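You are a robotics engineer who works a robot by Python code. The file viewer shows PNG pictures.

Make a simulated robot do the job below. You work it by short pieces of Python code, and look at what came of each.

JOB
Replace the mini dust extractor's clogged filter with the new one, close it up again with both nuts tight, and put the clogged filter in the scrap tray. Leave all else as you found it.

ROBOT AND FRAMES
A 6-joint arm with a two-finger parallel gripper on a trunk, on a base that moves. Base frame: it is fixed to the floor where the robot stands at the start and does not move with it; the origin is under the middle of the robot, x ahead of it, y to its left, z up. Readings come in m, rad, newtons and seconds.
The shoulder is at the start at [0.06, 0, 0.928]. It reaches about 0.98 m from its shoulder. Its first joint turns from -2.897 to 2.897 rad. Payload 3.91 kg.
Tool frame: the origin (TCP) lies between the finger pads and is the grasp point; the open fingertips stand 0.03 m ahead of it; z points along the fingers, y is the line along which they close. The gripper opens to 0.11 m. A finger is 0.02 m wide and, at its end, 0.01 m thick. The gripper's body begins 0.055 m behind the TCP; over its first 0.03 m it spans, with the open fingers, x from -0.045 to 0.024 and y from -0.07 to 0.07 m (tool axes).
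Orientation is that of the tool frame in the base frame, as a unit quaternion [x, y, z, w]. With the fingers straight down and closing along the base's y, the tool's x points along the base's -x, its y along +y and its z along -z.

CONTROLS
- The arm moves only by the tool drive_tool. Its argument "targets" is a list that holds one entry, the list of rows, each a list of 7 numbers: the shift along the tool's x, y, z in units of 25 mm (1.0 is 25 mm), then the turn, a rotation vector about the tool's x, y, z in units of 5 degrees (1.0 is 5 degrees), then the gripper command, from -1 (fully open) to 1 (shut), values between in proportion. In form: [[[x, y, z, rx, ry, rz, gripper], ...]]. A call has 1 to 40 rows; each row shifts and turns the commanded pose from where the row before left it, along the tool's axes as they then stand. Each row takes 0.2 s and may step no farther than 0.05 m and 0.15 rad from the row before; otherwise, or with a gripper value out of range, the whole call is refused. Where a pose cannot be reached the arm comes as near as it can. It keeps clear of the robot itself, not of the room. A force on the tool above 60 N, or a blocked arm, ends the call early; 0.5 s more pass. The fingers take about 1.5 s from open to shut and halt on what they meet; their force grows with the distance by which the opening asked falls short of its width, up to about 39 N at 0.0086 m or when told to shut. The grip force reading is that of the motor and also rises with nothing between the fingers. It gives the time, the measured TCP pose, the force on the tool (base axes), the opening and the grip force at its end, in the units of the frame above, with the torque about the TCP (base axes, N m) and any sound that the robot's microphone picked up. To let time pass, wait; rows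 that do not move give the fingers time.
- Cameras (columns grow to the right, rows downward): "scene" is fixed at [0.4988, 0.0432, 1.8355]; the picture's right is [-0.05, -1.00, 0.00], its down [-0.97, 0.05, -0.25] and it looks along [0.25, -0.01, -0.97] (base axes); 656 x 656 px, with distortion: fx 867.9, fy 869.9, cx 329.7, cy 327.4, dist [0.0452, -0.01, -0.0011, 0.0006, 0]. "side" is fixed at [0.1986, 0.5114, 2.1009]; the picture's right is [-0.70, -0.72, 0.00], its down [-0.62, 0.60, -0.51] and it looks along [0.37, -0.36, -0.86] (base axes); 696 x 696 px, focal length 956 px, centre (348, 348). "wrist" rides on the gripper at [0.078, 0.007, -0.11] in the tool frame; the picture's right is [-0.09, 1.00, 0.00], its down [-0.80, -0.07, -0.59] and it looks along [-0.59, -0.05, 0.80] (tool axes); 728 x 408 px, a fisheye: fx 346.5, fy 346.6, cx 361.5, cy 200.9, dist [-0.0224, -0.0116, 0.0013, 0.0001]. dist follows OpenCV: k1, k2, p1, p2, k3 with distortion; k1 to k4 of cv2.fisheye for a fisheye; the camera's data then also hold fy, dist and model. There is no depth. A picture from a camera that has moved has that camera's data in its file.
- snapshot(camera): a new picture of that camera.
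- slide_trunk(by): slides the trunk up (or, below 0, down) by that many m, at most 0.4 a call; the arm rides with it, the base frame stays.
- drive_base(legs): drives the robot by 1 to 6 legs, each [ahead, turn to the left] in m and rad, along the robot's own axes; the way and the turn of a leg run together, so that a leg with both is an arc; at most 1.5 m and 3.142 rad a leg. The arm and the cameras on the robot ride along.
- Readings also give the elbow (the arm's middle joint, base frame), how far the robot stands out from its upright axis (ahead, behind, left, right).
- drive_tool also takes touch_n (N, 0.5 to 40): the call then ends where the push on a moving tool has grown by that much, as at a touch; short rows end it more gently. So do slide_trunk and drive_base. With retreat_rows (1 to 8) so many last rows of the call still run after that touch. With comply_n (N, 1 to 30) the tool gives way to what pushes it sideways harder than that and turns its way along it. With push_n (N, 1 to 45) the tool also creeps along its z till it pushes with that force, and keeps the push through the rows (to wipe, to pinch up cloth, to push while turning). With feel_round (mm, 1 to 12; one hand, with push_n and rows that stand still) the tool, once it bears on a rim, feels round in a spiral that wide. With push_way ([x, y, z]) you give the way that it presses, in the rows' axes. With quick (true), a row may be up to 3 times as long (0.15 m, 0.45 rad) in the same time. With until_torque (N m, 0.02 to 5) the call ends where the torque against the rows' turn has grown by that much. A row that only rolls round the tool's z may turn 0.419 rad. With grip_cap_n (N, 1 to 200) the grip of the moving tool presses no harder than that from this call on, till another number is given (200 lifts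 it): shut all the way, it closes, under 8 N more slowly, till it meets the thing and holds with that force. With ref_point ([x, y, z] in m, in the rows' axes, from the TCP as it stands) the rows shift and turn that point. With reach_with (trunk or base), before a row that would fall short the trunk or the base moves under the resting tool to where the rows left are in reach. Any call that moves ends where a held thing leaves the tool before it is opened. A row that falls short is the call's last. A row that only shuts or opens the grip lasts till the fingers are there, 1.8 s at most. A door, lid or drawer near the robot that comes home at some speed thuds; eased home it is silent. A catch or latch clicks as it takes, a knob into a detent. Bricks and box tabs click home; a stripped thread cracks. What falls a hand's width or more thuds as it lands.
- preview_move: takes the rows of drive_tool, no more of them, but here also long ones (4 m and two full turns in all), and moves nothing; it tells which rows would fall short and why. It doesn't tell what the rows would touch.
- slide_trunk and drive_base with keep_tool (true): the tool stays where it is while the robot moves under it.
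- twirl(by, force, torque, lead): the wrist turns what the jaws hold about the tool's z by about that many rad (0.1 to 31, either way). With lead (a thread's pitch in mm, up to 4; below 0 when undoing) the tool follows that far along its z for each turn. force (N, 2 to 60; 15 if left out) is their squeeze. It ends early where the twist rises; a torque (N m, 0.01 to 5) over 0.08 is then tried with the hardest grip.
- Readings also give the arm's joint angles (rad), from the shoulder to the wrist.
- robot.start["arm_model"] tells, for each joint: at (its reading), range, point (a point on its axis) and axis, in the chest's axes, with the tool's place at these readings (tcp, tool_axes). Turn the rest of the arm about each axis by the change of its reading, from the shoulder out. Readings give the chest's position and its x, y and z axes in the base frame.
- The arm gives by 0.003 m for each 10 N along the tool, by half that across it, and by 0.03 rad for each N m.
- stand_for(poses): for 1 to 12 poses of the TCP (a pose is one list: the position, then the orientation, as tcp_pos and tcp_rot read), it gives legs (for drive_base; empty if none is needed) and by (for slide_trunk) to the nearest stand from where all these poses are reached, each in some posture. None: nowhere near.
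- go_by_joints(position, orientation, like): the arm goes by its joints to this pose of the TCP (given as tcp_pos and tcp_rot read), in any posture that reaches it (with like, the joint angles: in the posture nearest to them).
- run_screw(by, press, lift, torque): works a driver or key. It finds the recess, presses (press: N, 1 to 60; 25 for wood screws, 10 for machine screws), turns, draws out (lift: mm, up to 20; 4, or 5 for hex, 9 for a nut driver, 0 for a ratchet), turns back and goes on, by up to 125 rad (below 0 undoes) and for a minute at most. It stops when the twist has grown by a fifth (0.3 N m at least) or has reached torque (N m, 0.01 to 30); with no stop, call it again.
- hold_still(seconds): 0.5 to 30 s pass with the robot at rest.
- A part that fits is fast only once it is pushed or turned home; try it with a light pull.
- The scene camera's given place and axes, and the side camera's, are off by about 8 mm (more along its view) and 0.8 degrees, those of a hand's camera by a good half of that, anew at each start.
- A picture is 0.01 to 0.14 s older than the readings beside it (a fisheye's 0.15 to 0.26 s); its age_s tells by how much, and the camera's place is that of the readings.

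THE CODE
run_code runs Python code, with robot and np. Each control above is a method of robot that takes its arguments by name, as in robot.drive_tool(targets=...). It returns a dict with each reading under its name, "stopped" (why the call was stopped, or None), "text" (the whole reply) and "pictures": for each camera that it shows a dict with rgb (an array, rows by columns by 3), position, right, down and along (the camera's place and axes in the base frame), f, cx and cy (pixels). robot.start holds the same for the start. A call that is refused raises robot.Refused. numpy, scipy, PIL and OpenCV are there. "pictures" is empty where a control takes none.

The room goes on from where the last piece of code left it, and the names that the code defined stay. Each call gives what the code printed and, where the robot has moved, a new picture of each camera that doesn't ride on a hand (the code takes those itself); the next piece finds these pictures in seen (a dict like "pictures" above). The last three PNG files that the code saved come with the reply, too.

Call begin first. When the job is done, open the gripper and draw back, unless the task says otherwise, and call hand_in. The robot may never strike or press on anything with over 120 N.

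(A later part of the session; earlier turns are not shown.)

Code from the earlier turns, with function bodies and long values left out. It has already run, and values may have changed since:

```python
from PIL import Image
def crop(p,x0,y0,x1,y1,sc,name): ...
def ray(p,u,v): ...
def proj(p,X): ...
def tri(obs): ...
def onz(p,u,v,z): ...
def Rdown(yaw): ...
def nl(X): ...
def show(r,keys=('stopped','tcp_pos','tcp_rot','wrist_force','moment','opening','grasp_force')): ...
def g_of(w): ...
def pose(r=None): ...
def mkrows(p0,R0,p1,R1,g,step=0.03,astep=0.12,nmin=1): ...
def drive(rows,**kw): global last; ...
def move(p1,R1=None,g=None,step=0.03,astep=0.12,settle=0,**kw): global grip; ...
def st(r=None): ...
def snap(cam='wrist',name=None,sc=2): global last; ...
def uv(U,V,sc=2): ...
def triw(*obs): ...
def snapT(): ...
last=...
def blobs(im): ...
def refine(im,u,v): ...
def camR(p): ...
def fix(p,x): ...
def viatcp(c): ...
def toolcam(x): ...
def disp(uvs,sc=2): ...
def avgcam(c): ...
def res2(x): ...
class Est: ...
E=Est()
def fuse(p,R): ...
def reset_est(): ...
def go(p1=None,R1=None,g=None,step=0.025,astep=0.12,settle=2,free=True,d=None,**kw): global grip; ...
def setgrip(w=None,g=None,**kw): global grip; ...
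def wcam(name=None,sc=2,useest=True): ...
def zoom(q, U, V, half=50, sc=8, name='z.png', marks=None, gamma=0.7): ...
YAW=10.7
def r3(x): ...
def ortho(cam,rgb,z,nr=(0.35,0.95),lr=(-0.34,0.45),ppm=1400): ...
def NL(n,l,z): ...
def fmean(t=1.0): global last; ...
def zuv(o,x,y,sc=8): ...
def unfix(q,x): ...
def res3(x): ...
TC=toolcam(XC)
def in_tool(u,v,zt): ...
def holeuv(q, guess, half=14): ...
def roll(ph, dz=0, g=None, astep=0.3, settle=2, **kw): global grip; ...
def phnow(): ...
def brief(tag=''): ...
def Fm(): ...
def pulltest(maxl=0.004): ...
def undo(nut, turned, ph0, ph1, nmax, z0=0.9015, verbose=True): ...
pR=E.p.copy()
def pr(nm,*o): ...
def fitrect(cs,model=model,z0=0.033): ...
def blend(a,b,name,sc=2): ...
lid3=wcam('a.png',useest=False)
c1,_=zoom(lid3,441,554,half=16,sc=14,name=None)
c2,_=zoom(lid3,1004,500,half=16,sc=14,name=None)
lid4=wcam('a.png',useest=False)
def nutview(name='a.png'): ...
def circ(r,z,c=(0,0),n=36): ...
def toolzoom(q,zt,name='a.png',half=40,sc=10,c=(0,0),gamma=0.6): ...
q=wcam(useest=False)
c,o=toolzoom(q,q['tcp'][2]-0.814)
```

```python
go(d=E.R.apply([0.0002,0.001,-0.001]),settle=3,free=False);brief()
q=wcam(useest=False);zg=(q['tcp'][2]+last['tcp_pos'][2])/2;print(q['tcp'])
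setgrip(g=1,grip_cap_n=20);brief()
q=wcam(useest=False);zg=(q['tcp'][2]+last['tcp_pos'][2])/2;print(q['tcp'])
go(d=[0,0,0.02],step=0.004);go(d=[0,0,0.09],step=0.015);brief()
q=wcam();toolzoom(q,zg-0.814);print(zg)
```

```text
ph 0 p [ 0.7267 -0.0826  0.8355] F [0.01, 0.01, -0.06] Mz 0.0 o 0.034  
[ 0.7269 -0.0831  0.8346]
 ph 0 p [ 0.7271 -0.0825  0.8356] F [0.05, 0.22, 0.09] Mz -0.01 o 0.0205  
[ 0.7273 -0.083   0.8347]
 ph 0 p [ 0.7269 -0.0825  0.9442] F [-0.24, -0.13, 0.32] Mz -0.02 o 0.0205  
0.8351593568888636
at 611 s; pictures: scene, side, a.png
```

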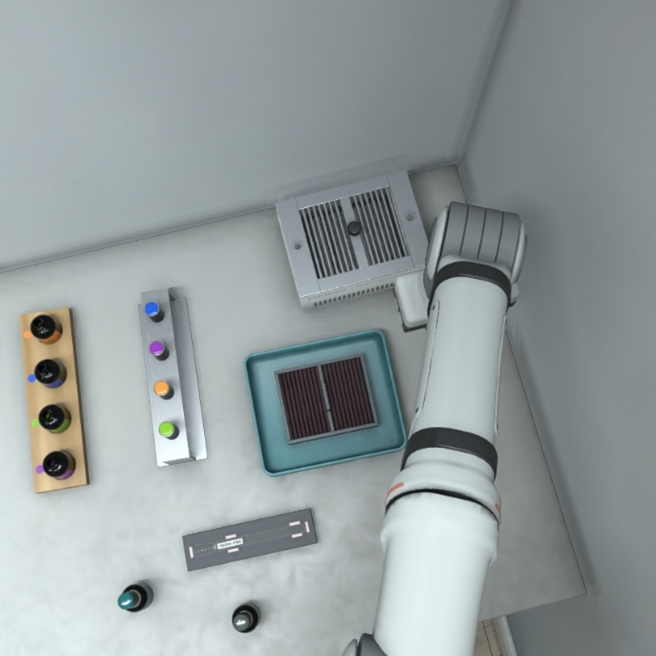

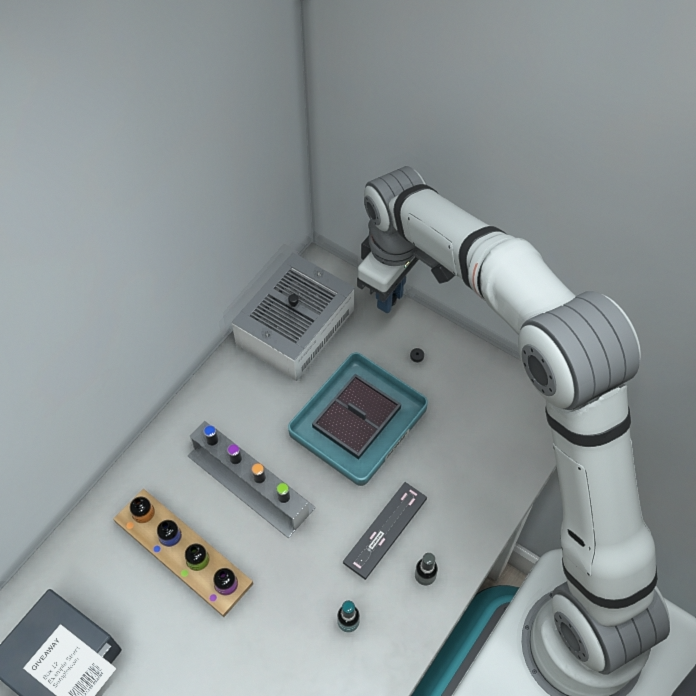

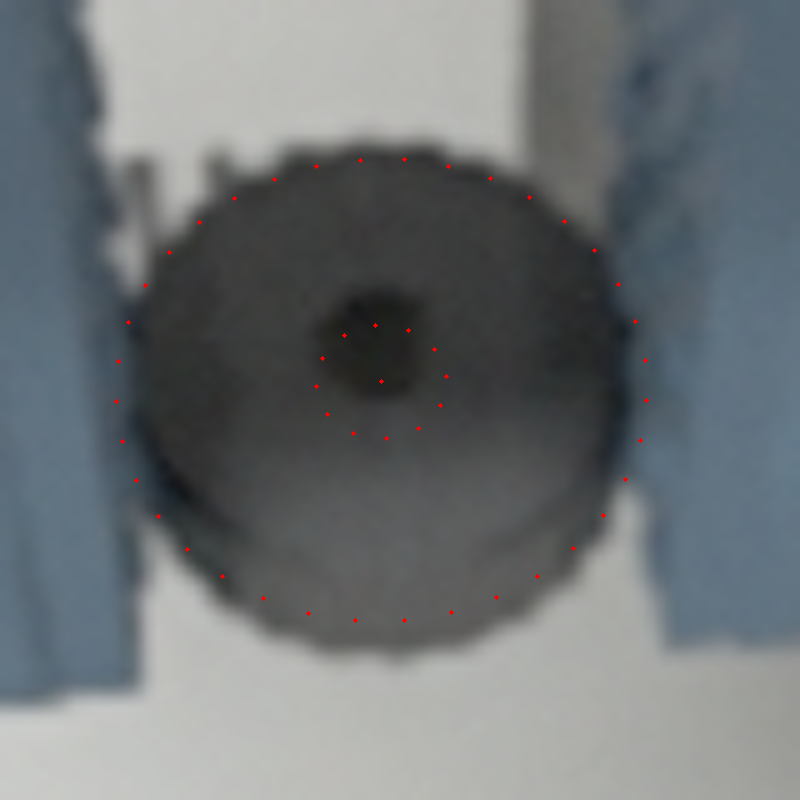

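```python
sL=np.array([0.8333,0.0712,0]);sR=np.array([0.8607,-0.0597,0])
go(sR+[-0.03,0,0.945],YAW);go(sR+[0,0,0.94],YAW);go(sR+[0,0,0.924],YAW,step=0.003,touch_n=3,settle=3);brief()
def studview(zl=0.8685):
    q=wcam();t=dict(TC);t['rgb']=q['rgb'];zt=E.p[2]-zl
    m=np.vstack([circ(0.0035,zt,n=16),[[0,0,zt],[0,0,zt-0.0115]]])
    return zoom(t,730,560,half=30,sc=10,name=None,marks=m,gamma=0.8)[0]
T=[]
for ph in (20,-70,20):
    go(None,YAW+ph,settle=3);brief();T.append(studview())
Image.fromarray(np.hstack(T[:2])).save('a.png');Image.fromarray(T[2]).save('b.png')
```

```text
ph 0 p [ 0.861  -0.0608  0.924 ] F [-0.09, 0.2, -0.06] Mz 0.01 o 0.0205  
 ph 20 p [ 0.861  -0.0617  0.924 ] F [0.28, 0.11, -0.09] Mz -0.01 o 0.0205  
 ph -70 p [ 0.8626 -0.0604  0.9239] F [-0.03, 0.36, 0.1] Mz 0.01 o 0.0205  
 ph 20 p [ 0.8625 -0.0594  0.9261] F [0.34, -0.02, 0.03] Mz 0.02 o 0.0205
at 624 s; pictures: scene, side, a.png, b.png
```

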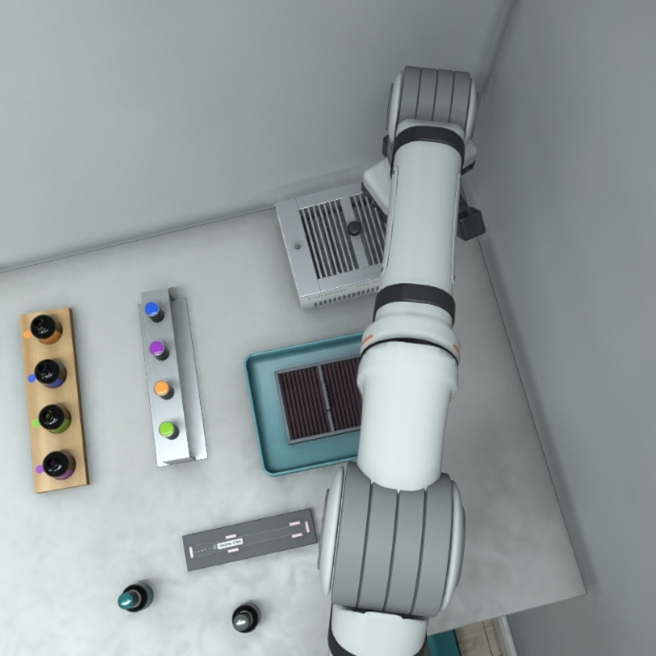

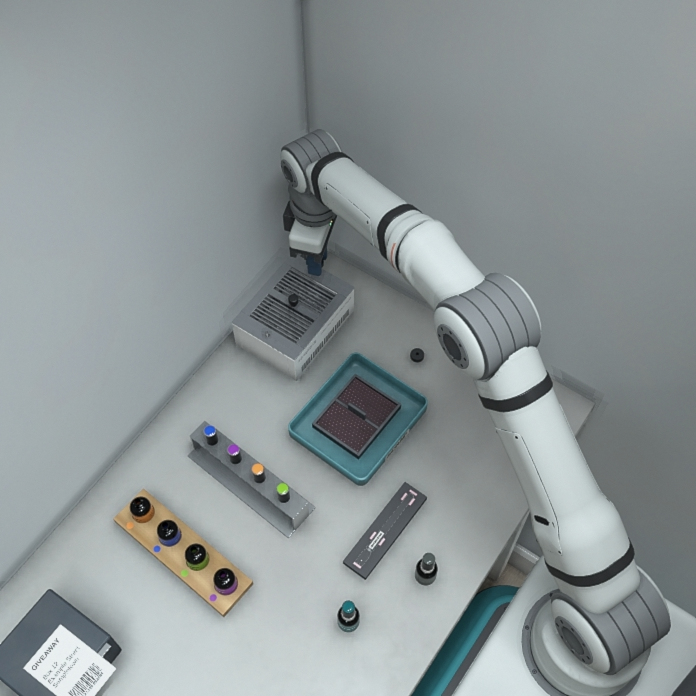

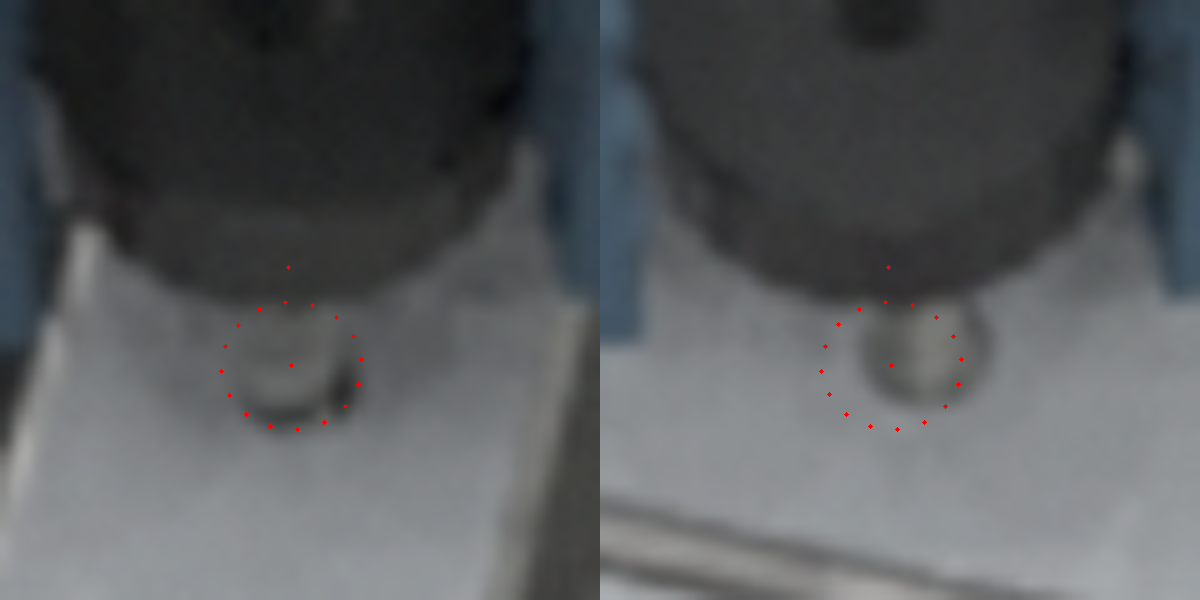

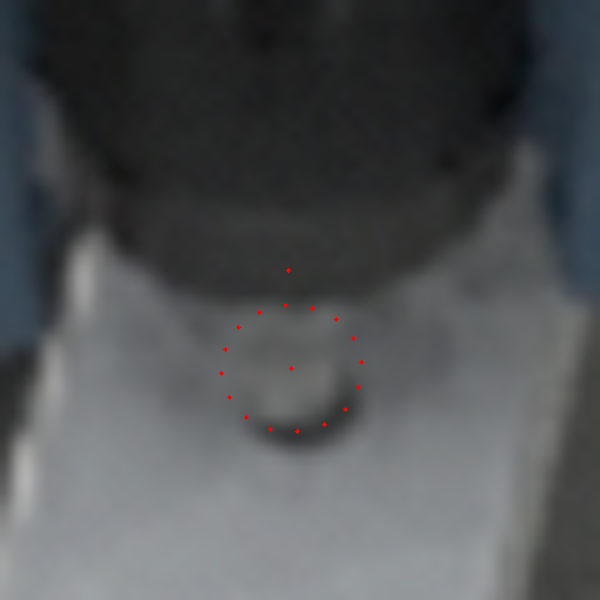

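```python
go(d=[-0.0004,0,-0.006],step=0.001,settle=3,touch_n=2.5,free=False);brief();T=[studview()]
go(d=[0,0,-0.016],step=0.0006,settle=0,touch_n=2.5,free=False);brief()
q=wcam('b.png',useest=False);print(q['tcp']);T.append(studview())
Image.fromarray(np.hstack(T)).save('a.png')
```

```text
ph 20 p [ 0.8612 -0.059   0.9167] F [0.1, -0.04, 0.11] Mz 0.0 o 0.0205  
STOP: stopped in row 13: the force on the tool changed by as much as was asked; the commanded pose now lies on the row's line, as far along as the tool got
 ph 20 p [ 0.8622 -0.0612  0.9117] F [-0.4, -0.7, 1.8] Mz -0.01 o 0.0205 stopped in row 13: the force on the tool changed by as much as was asked; the commanded pose now lies on the row's line, as far along as the tool got 
[ 0.8619 -0.0618  0.9118]
at 629 s; pictures: scene, side, b.png, a.png
```

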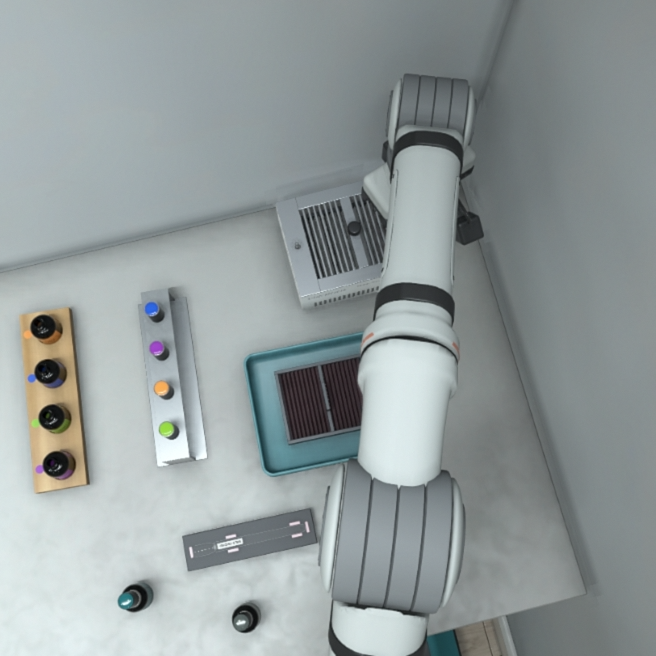

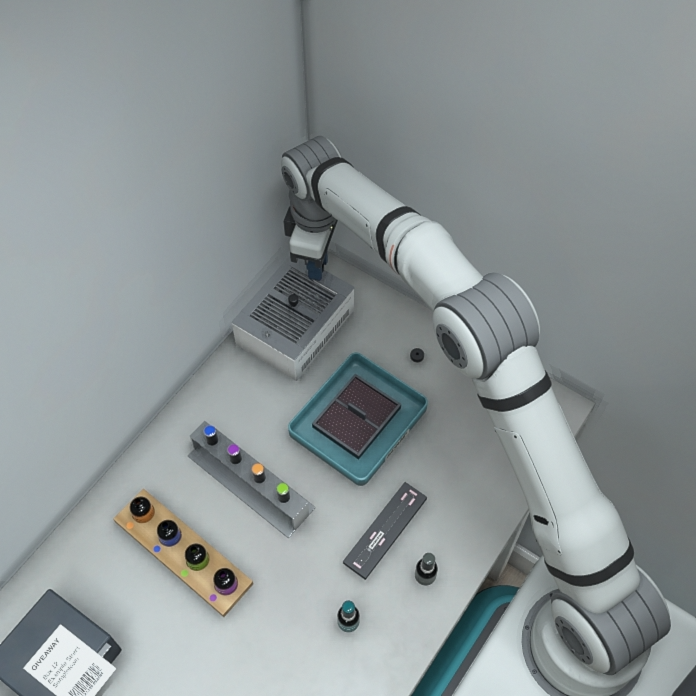

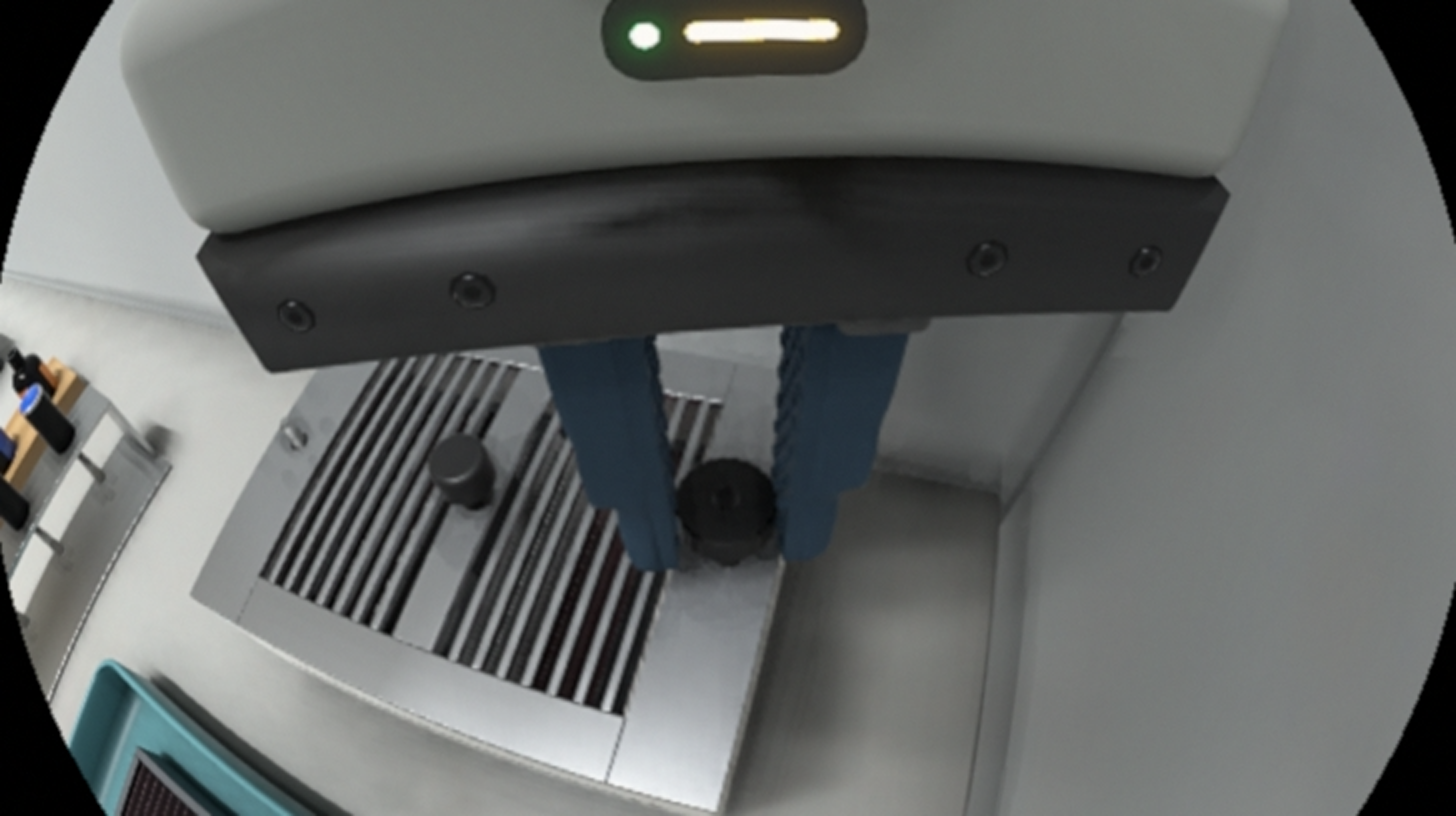

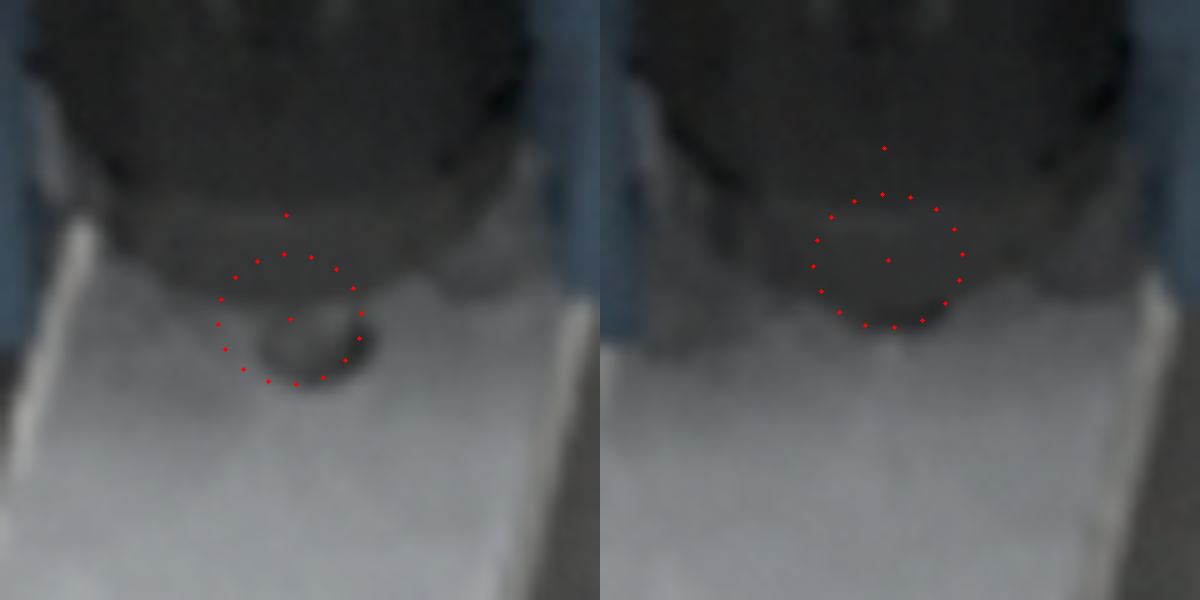

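```python
for i in range(8):
    f=Fm() if i else np.zeros(3)
    d=np.clip(f[:2]*0.0002,-0.0005,0.0005)*(np.abs(f[:2])>0.4)
    dz=-0.0006 if f[2]<3 else 0
    go(d=[d[0],d[1],dz],free=False,settle=4);brief()
    if Fm()[2]>6 or last['stopped']: break
q=wcam(useest=False);print(q['tcp']);toolzoom(q,0.0185);
```

```text
ph 20 p [ 0.8623 -0.0612  0.9117] F [-0.56, -0.24, 0.95] Mz 0.01 o 0.0205  
 ph 20 p [ 0.8623 -0.0612  0.9117] F [-0.28, -0.06, 2.39] Mz 0.01 o 0.0205  
 ph 20 p [ 0.8623 -0.0608  0.9117] F [-0.35, -1.5, 4.54] Mz 0.0 o 0.0205  
 ph 20 p [ 0.8619 -0.0608  0.9117] F [1.52, 0.04, 4.56] Mz 0.0 o 0.0205  
 ph 20 p [ 0.862  -0.0608  0.9117] F [-0.13, 0.04, 2.9] Mz 0.01 o 0.0205  
 ph 20 p [ 0.862  -0.0608  0.9117] F [-0.44, -0.27, 4.76] Mz 0.01 o 0.0205  
 ph 20 p [ 0.862  -0.0608  0.9117] F [-0.25, -0.14, 4.62] Mz 0.01 o 0.0205  
 ph 20 p [ 0.862  -0.0607  0.9117] F [-0.07, -0.08, 4.28] Mz -0.01 o 0.0205  
[ 0.8618 -0.0602  0.9113]
at 638 s; pictures: scene, side, a.png
```

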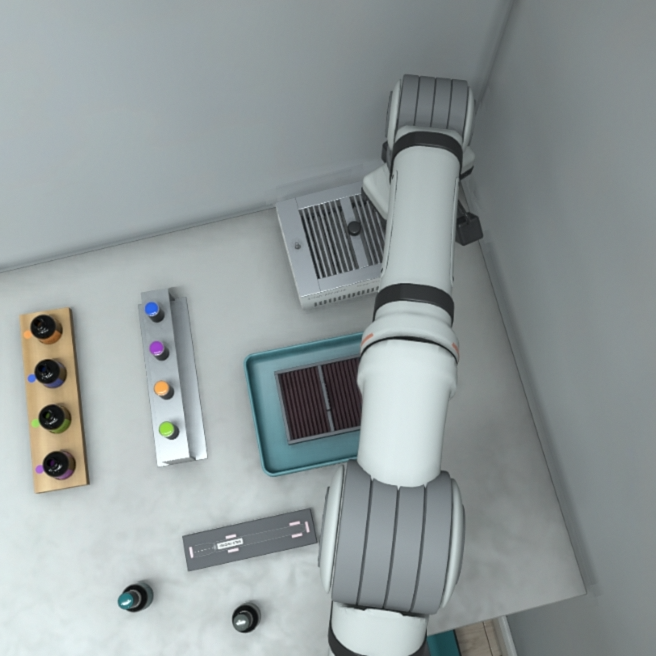

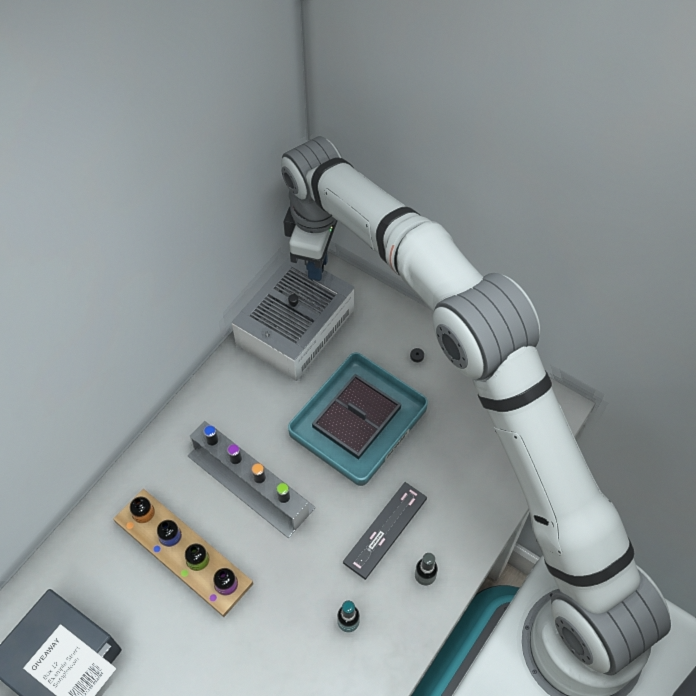

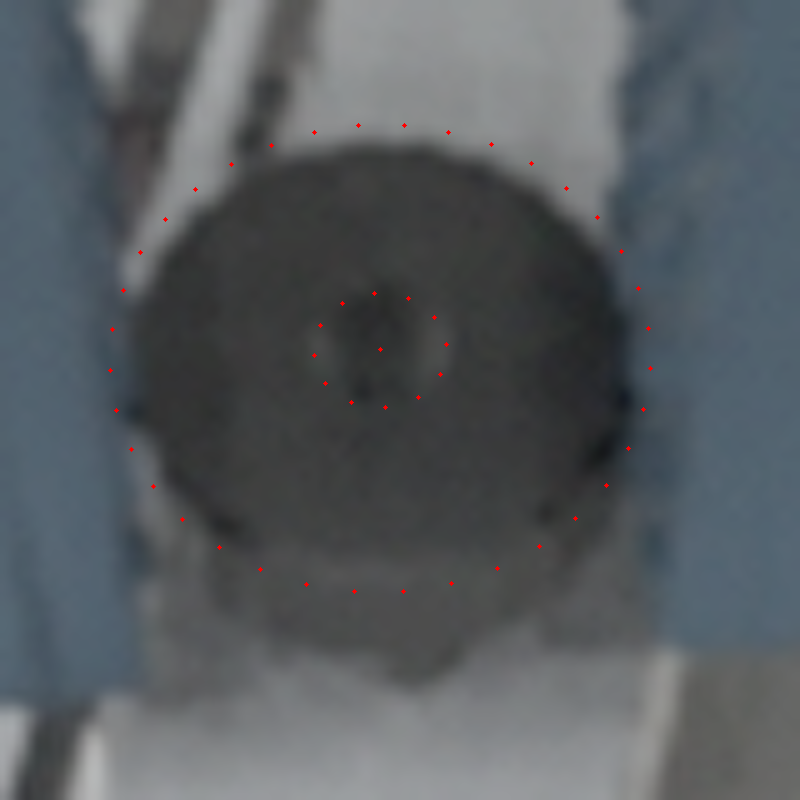

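```python
go(d=E.R.apply([0,-0.0008,-0.002]),free=False,settle=3,grip_cap_n=30);brief()
last=robot.drive_tool(targets=[[[0,0,0,0,0,0,1.0]]*10],push_n=6,feel_round=3)
print(last['text'])
reset_est()
q=wcam('b.png',useest=False);print(q['tcp']);toolzoom(q,0.0185);
```

```text
ph 20 p [ 0.8628 -0.0599  0.9118] F [0.18, 0.43, 1.09] Mz -0.01 o 0.0205  
t: 644.2
tcp_pos: [0.8606, -0.0604, 0.9044]
tcp_rot: [-0.263, 0.965, -0.001, -0.003]
wrist_force: [-0.4, -0.2, 1.2]
mean force: [0.11, -0.26, 4.77]
moment: [-0.04, -0.03, 0.0]
opening: 0.0205
grasp_force: 30.1
joint angles: [0.363, 0.75, 0.0, 1.154, -0.002, 1.243, -0.71]
elbow: [0.5053, 0.0053, 1.1973]
joints allow a turn about the tool's z of: [3.665, -2.269]
the tool went since the first touch: [-0.0023, -0.0001, -0.0076]
trunk travel left (down, up): [-0.353, 0.257]
robot x, y, heading: [0.1502, 0.0461, 0.185]
stands out: [0.73, 0.26, 0.263, 0.296]
chest position: [0.1508, 0.0467, 0.9275]
chest axes: [[0.9832, 0.1825, -0.0001], [-0.1825, 0.9832, 0.0], [0.0001, 0.0, 1.0]]
stopped in row 10: it sank and bears again, or is held from two sides; the commanded pose is now the measured one
[ 0.8604 -0.0609  0.904 ]
at 644 s; pictures: scene, side, b.png, a.png
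```

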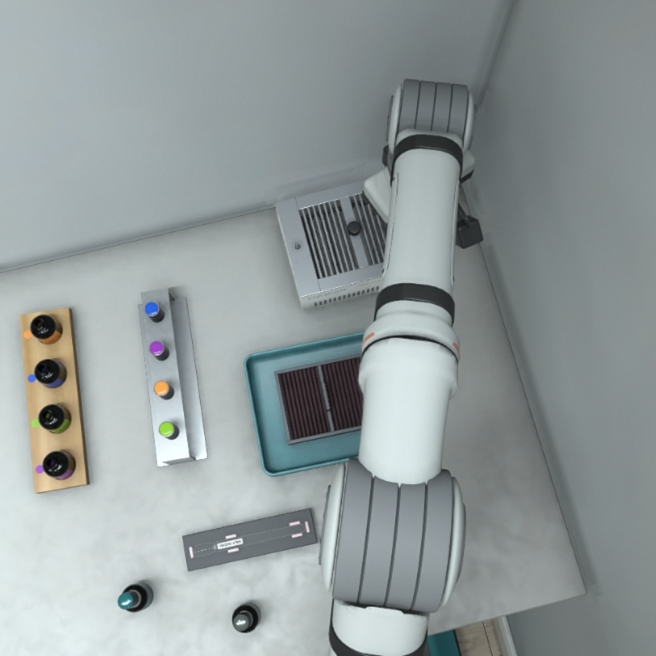

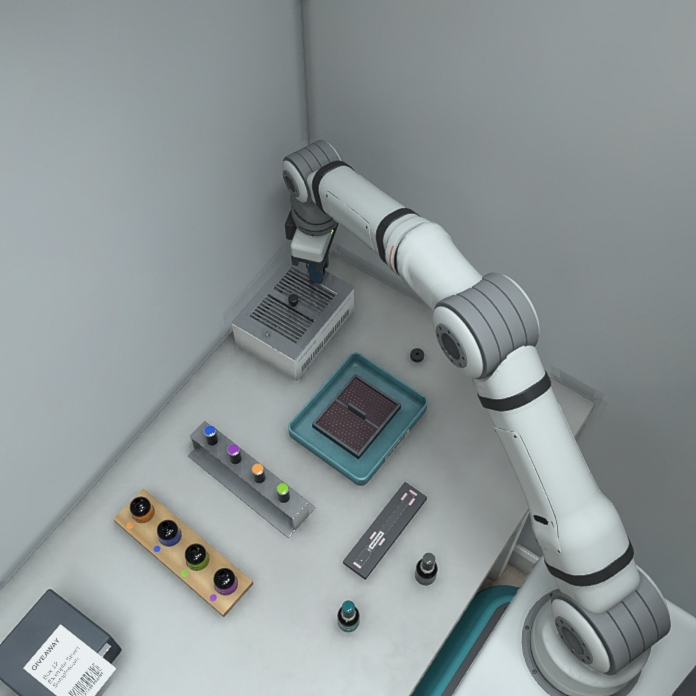

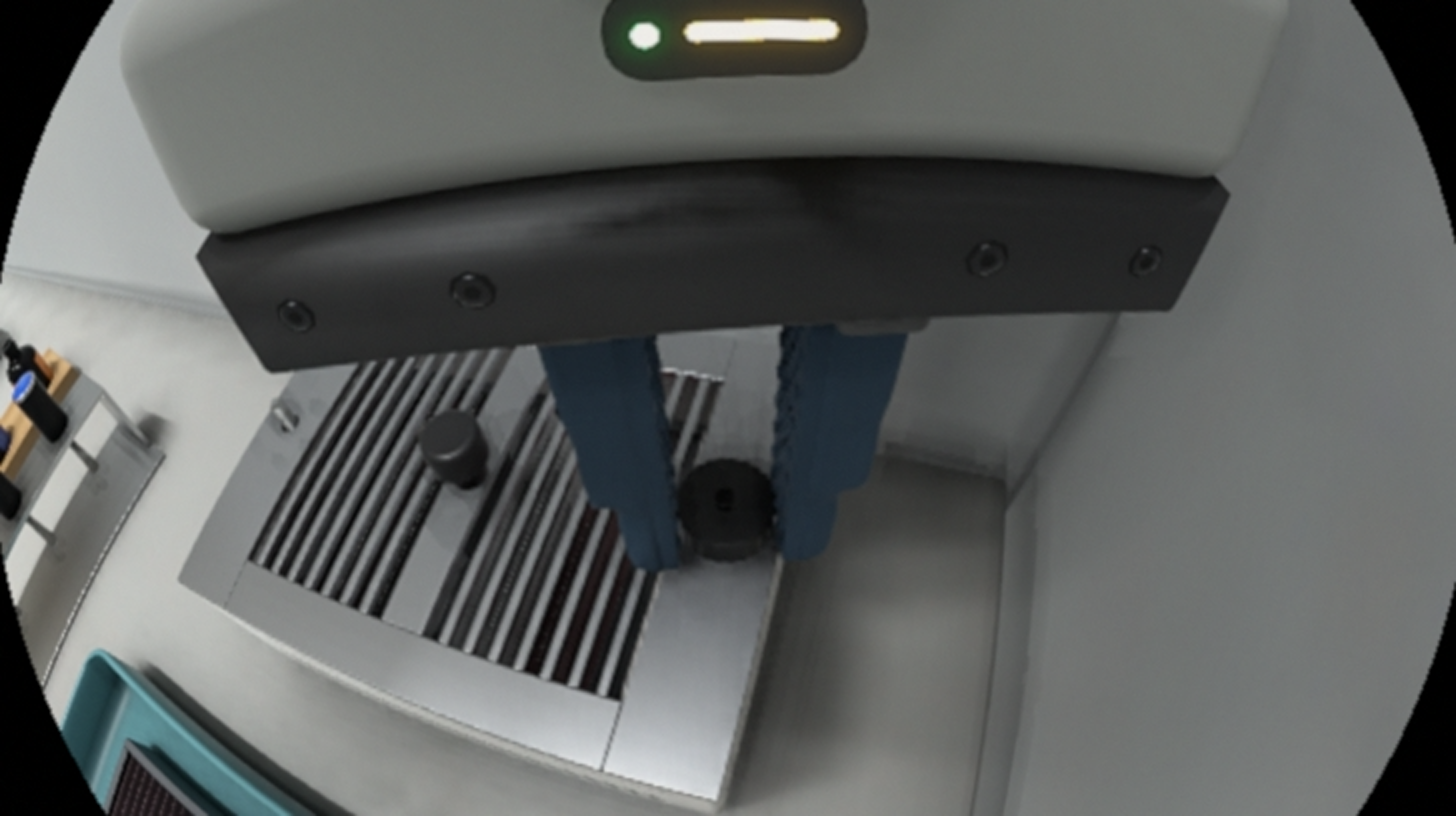

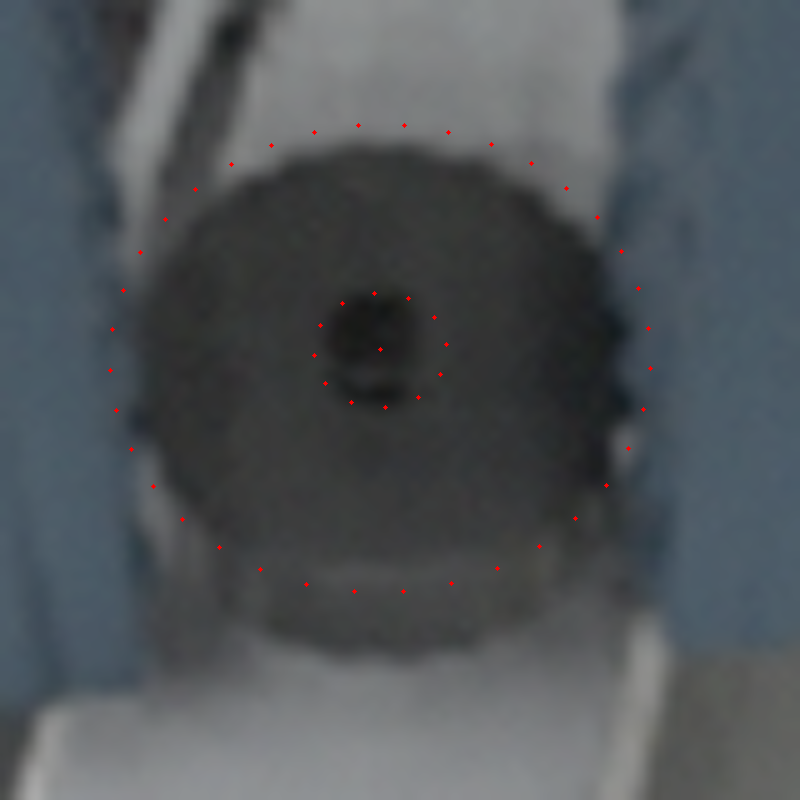

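```python
def tzoom(q=None):
    q=q or wcam(useest=False)
    return zoom(q,730,505,half=32,sc=8,name=None,gamma=0.6)[0]
def cw(ph1,push=3,tq=0.12,stepdeg=6):
    ph0=phnow();n=int(np.ceil((ph0-ph1)/stepdeg))
    rows=[[0,0,0,0,0,float((ph0-ph1)/n/5),1.0]]*n+[[0,0,0,0,0,0,1.0]]*2
    kw=dict(until_torque=tq)
    if push: kw['push_n']=push
    drive(rows,**kw);reset_est()
    return ph0-phnow()
setgrip(0.030);brief('open');T=[tzoom()]
setgrip(g=1,grip_cap_n=15);brief('grip')
tot=cw(-95);brief('cw');print(tot,last['text'].split('\n')[-1])
T.append(tzoom())
setgrip(0.030);T.append(tzoom())
Image.fromarray(np.hstack(T)).save('a.png')
```

```text
open ph 20 p [ 0.8608 -0.0604  0.9041] F [-0.12, -0.28, 0.35] Mz 0.03 o 0.0304  
grip ph 20 p [ 0.86   -0.0608  0.9039] F [-0.46, 0.35, 0.09] Mz -0.02 o 0.0207  
cw ph -95 p [ 0.8619 -0.0595  0.903 ] F [2.35, 2.41, 2.93] Mz 0.04 o 0.0206  
114.73728816055727 chest axes: [[0.9832, 0.1825, -0.0003], [-0.1825, 0.9832, -0.0002], [0.0002, 0.0003, 1.0]]
at 653 s; pictures: scene, side, a.png
```

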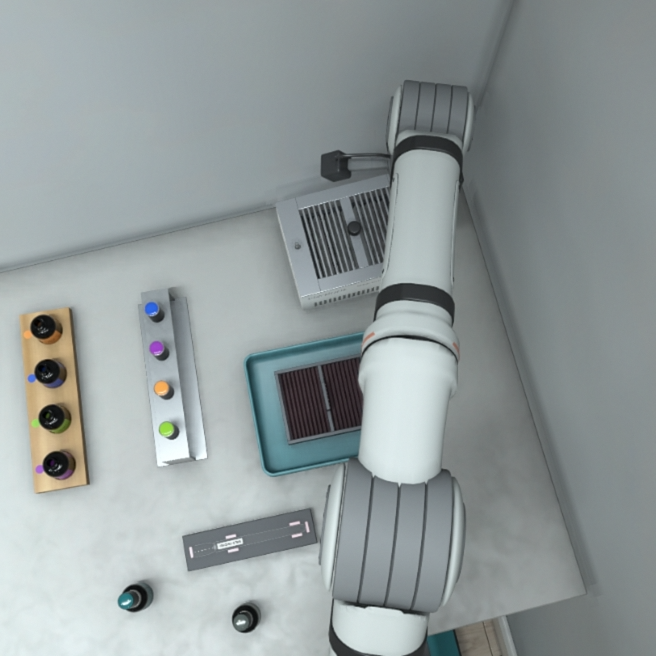

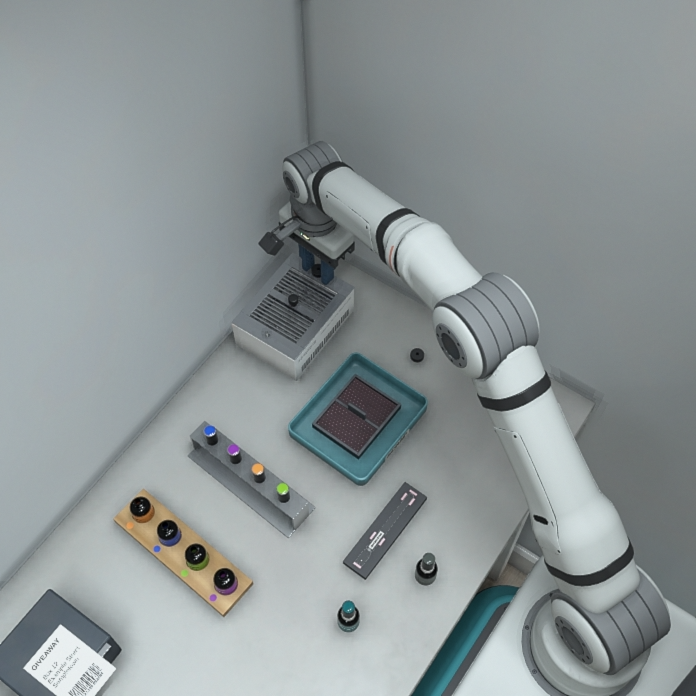

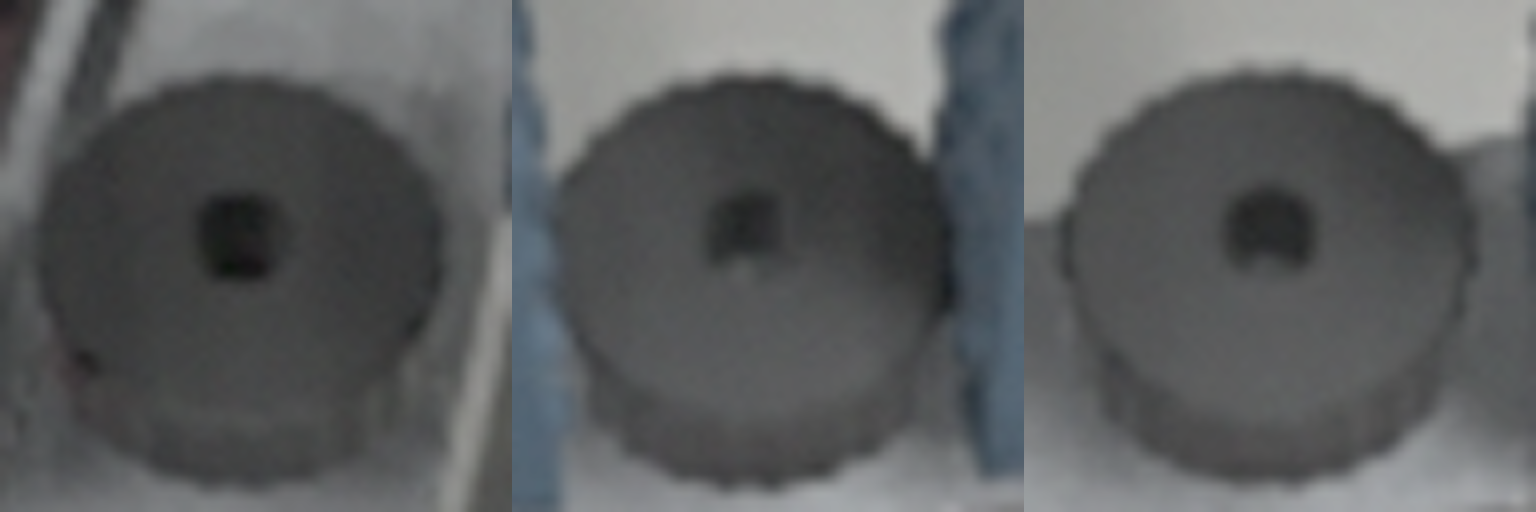

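```python
def runon(c,ph0,ph1,nmax,tot,z=0.9028):
    T=[]
    for i in range(nmax):
        go((c[0],c[1],z),YAW+ph0,astep=0.145,settle=3,g=g_of(0.030))
        setgrip(g=1,grip_cap_n=15);f0=Fm()
        if not 0.018<last['opening']<0.023: brief('odd');break
        tot+=cw(ph1);brief('%.2f %s'%(tot/360,f0[:2]))
        if last['stopped']: break
        setgrip(0.030);T.append(tzoom());reset_est()
    return tot,T
tot,T=runon((0.8609,-0.0603),22,-95,6,tot)
while len(T)<6: T.append(T[0]*0)
Image.fromarray(np.vstack([np.hstack(T[:3]),np.hstack(T[3:6])])).save('a.png')
```

```text
0.64 [-0.54 -0.12] ph -95 p [ 0.861  -0.0602  0.9007] F [3.29, 3.84, 2.55] Mz -0.02 o 0.0198  
0.97 [-0.2  -0.32] ph -95 p [ 0.8605 -0.0598  0.9021] F [2.82, 4.63, 2.94] Mz 0.03 o 0.0211  
1.29 [ 1.46 -0.02] ph -95 p [ 0.8602 -0.0601  0.9007] F [2.91, 3.81, 2.8] Mz 0.02 o 0.0199  
1.62 [-0.02 -0.36] ph -95 p [ 0.8601 -0.0607  0.9011] F [2.36, 2.55, 2.32] Mz 0.03 o 0.0211  
1.95 [-0.34 -0.1 ] ph -95 p [ 0.8596 -0.0593  0.9012] F [2.66, 4.73, 2.8] Mz 0.0 o 0.0206  
off by [ 0.0002 -0.0038 -0.0024]
2.27 [-0.61  1.79] ph -95 p [ 0.8607 -0.0604  0.9002] F [-0.69, 3.03, 2.57] Mz 0.01 o 0.02
at 720 s; pictures: scene, side, a.png
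```

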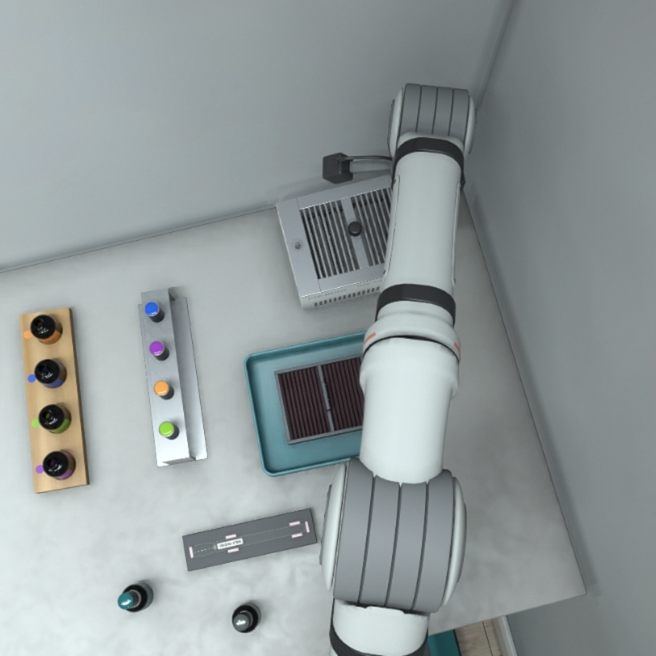

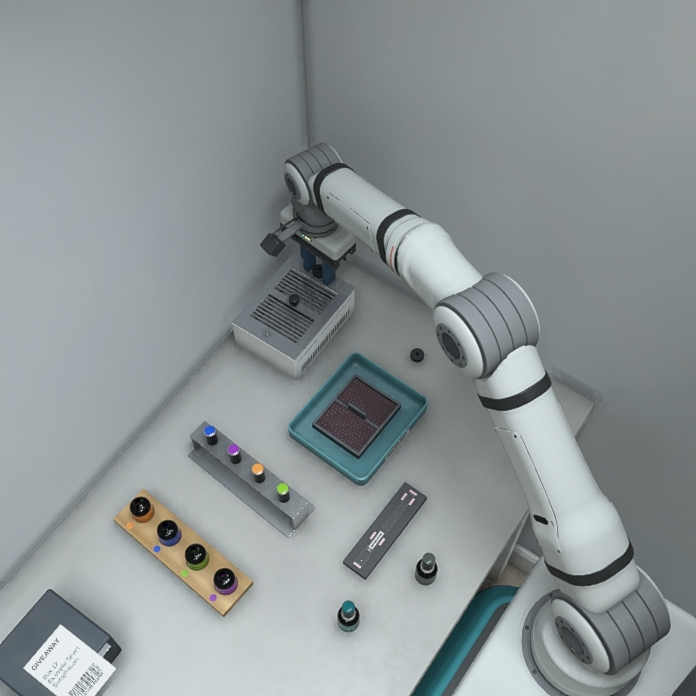

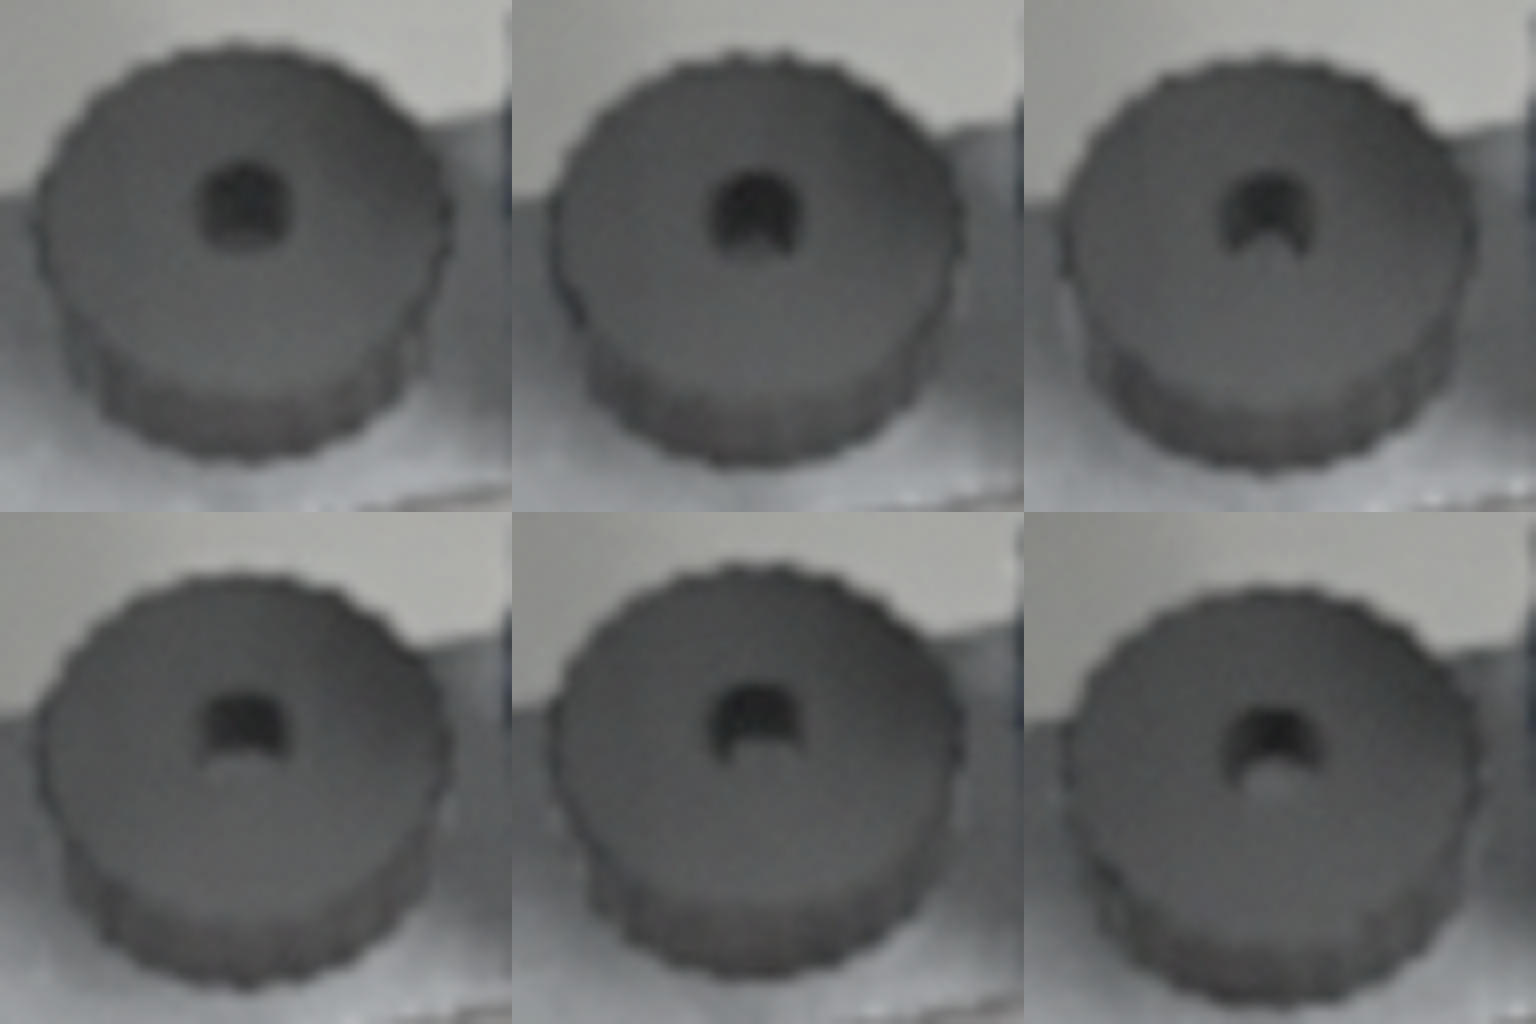

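```python
tot,T=runon((0.8613,-0.0603),22,-95,4,tot,z=0.9032)
T.append(tzoom());print(last['text'])
Image.fromarray(np.hstack(T[-3:])).save('a.png')
```

```text
2.60 [-0.76  0.24] ph -95 p [ 0.8616 -0.0608  0.9023] F [-0.18, -0.31, 3.26] Mz 0.01 o 0.0208  
2.92 [-0.57  1.21] ph -95 p [ 0.8605 -0.0631  0.9006] F [-2.98, -4.13, 3.96] Mz 0.0 o 0.0198  
3.07 [ 0.1  -1.62] ph -30 p [ 0.8628 -0.0611  0.9029] F [-0.1, -0.8, 0.5] Mz -0.07 o 0.0214 stopped in row 11: the torque grew by the amount asked; the commanded pose is now the measured one 
t: 752.0
tcp_pos: [0.8628, -0.0611, 0.9029]
tcp_rot: [0.17, 0.985, -0.004, 0.003]
wrist_force: [-0.1, -0.8, 0.5]
moment: [-0.01, -0.02, -0.07]
opening: 0.0214
grasp_force: 12.8
joint angles: [0.361, 0.754, 0.0, 1.154, -0.007, 1.229, 0.166]
elbow: [0.5061, 0.0033, 1.1934]
joints allow a turn about the tool's z of: [2.793, -3.142]
trunk travel left (down, up): [-0.353, 0.257]
robot x, y, heading: [0.1502, 0.0461, 0.185]
stands out: [0.73, 0.26, 0.263, 0.296]
chest position: [0.15, 0.0459, 0.9268]
chest axes: [[0.9832, 0.1825, 0.0], [-0.1825, 0.9832, 0.0], [0.0001, 0.0, 1.0]]
stopped in row 11: the torque grew by the amount asked; the commanded pose is now the measured one
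at 752 s; pictures: scene, side, a.png
```

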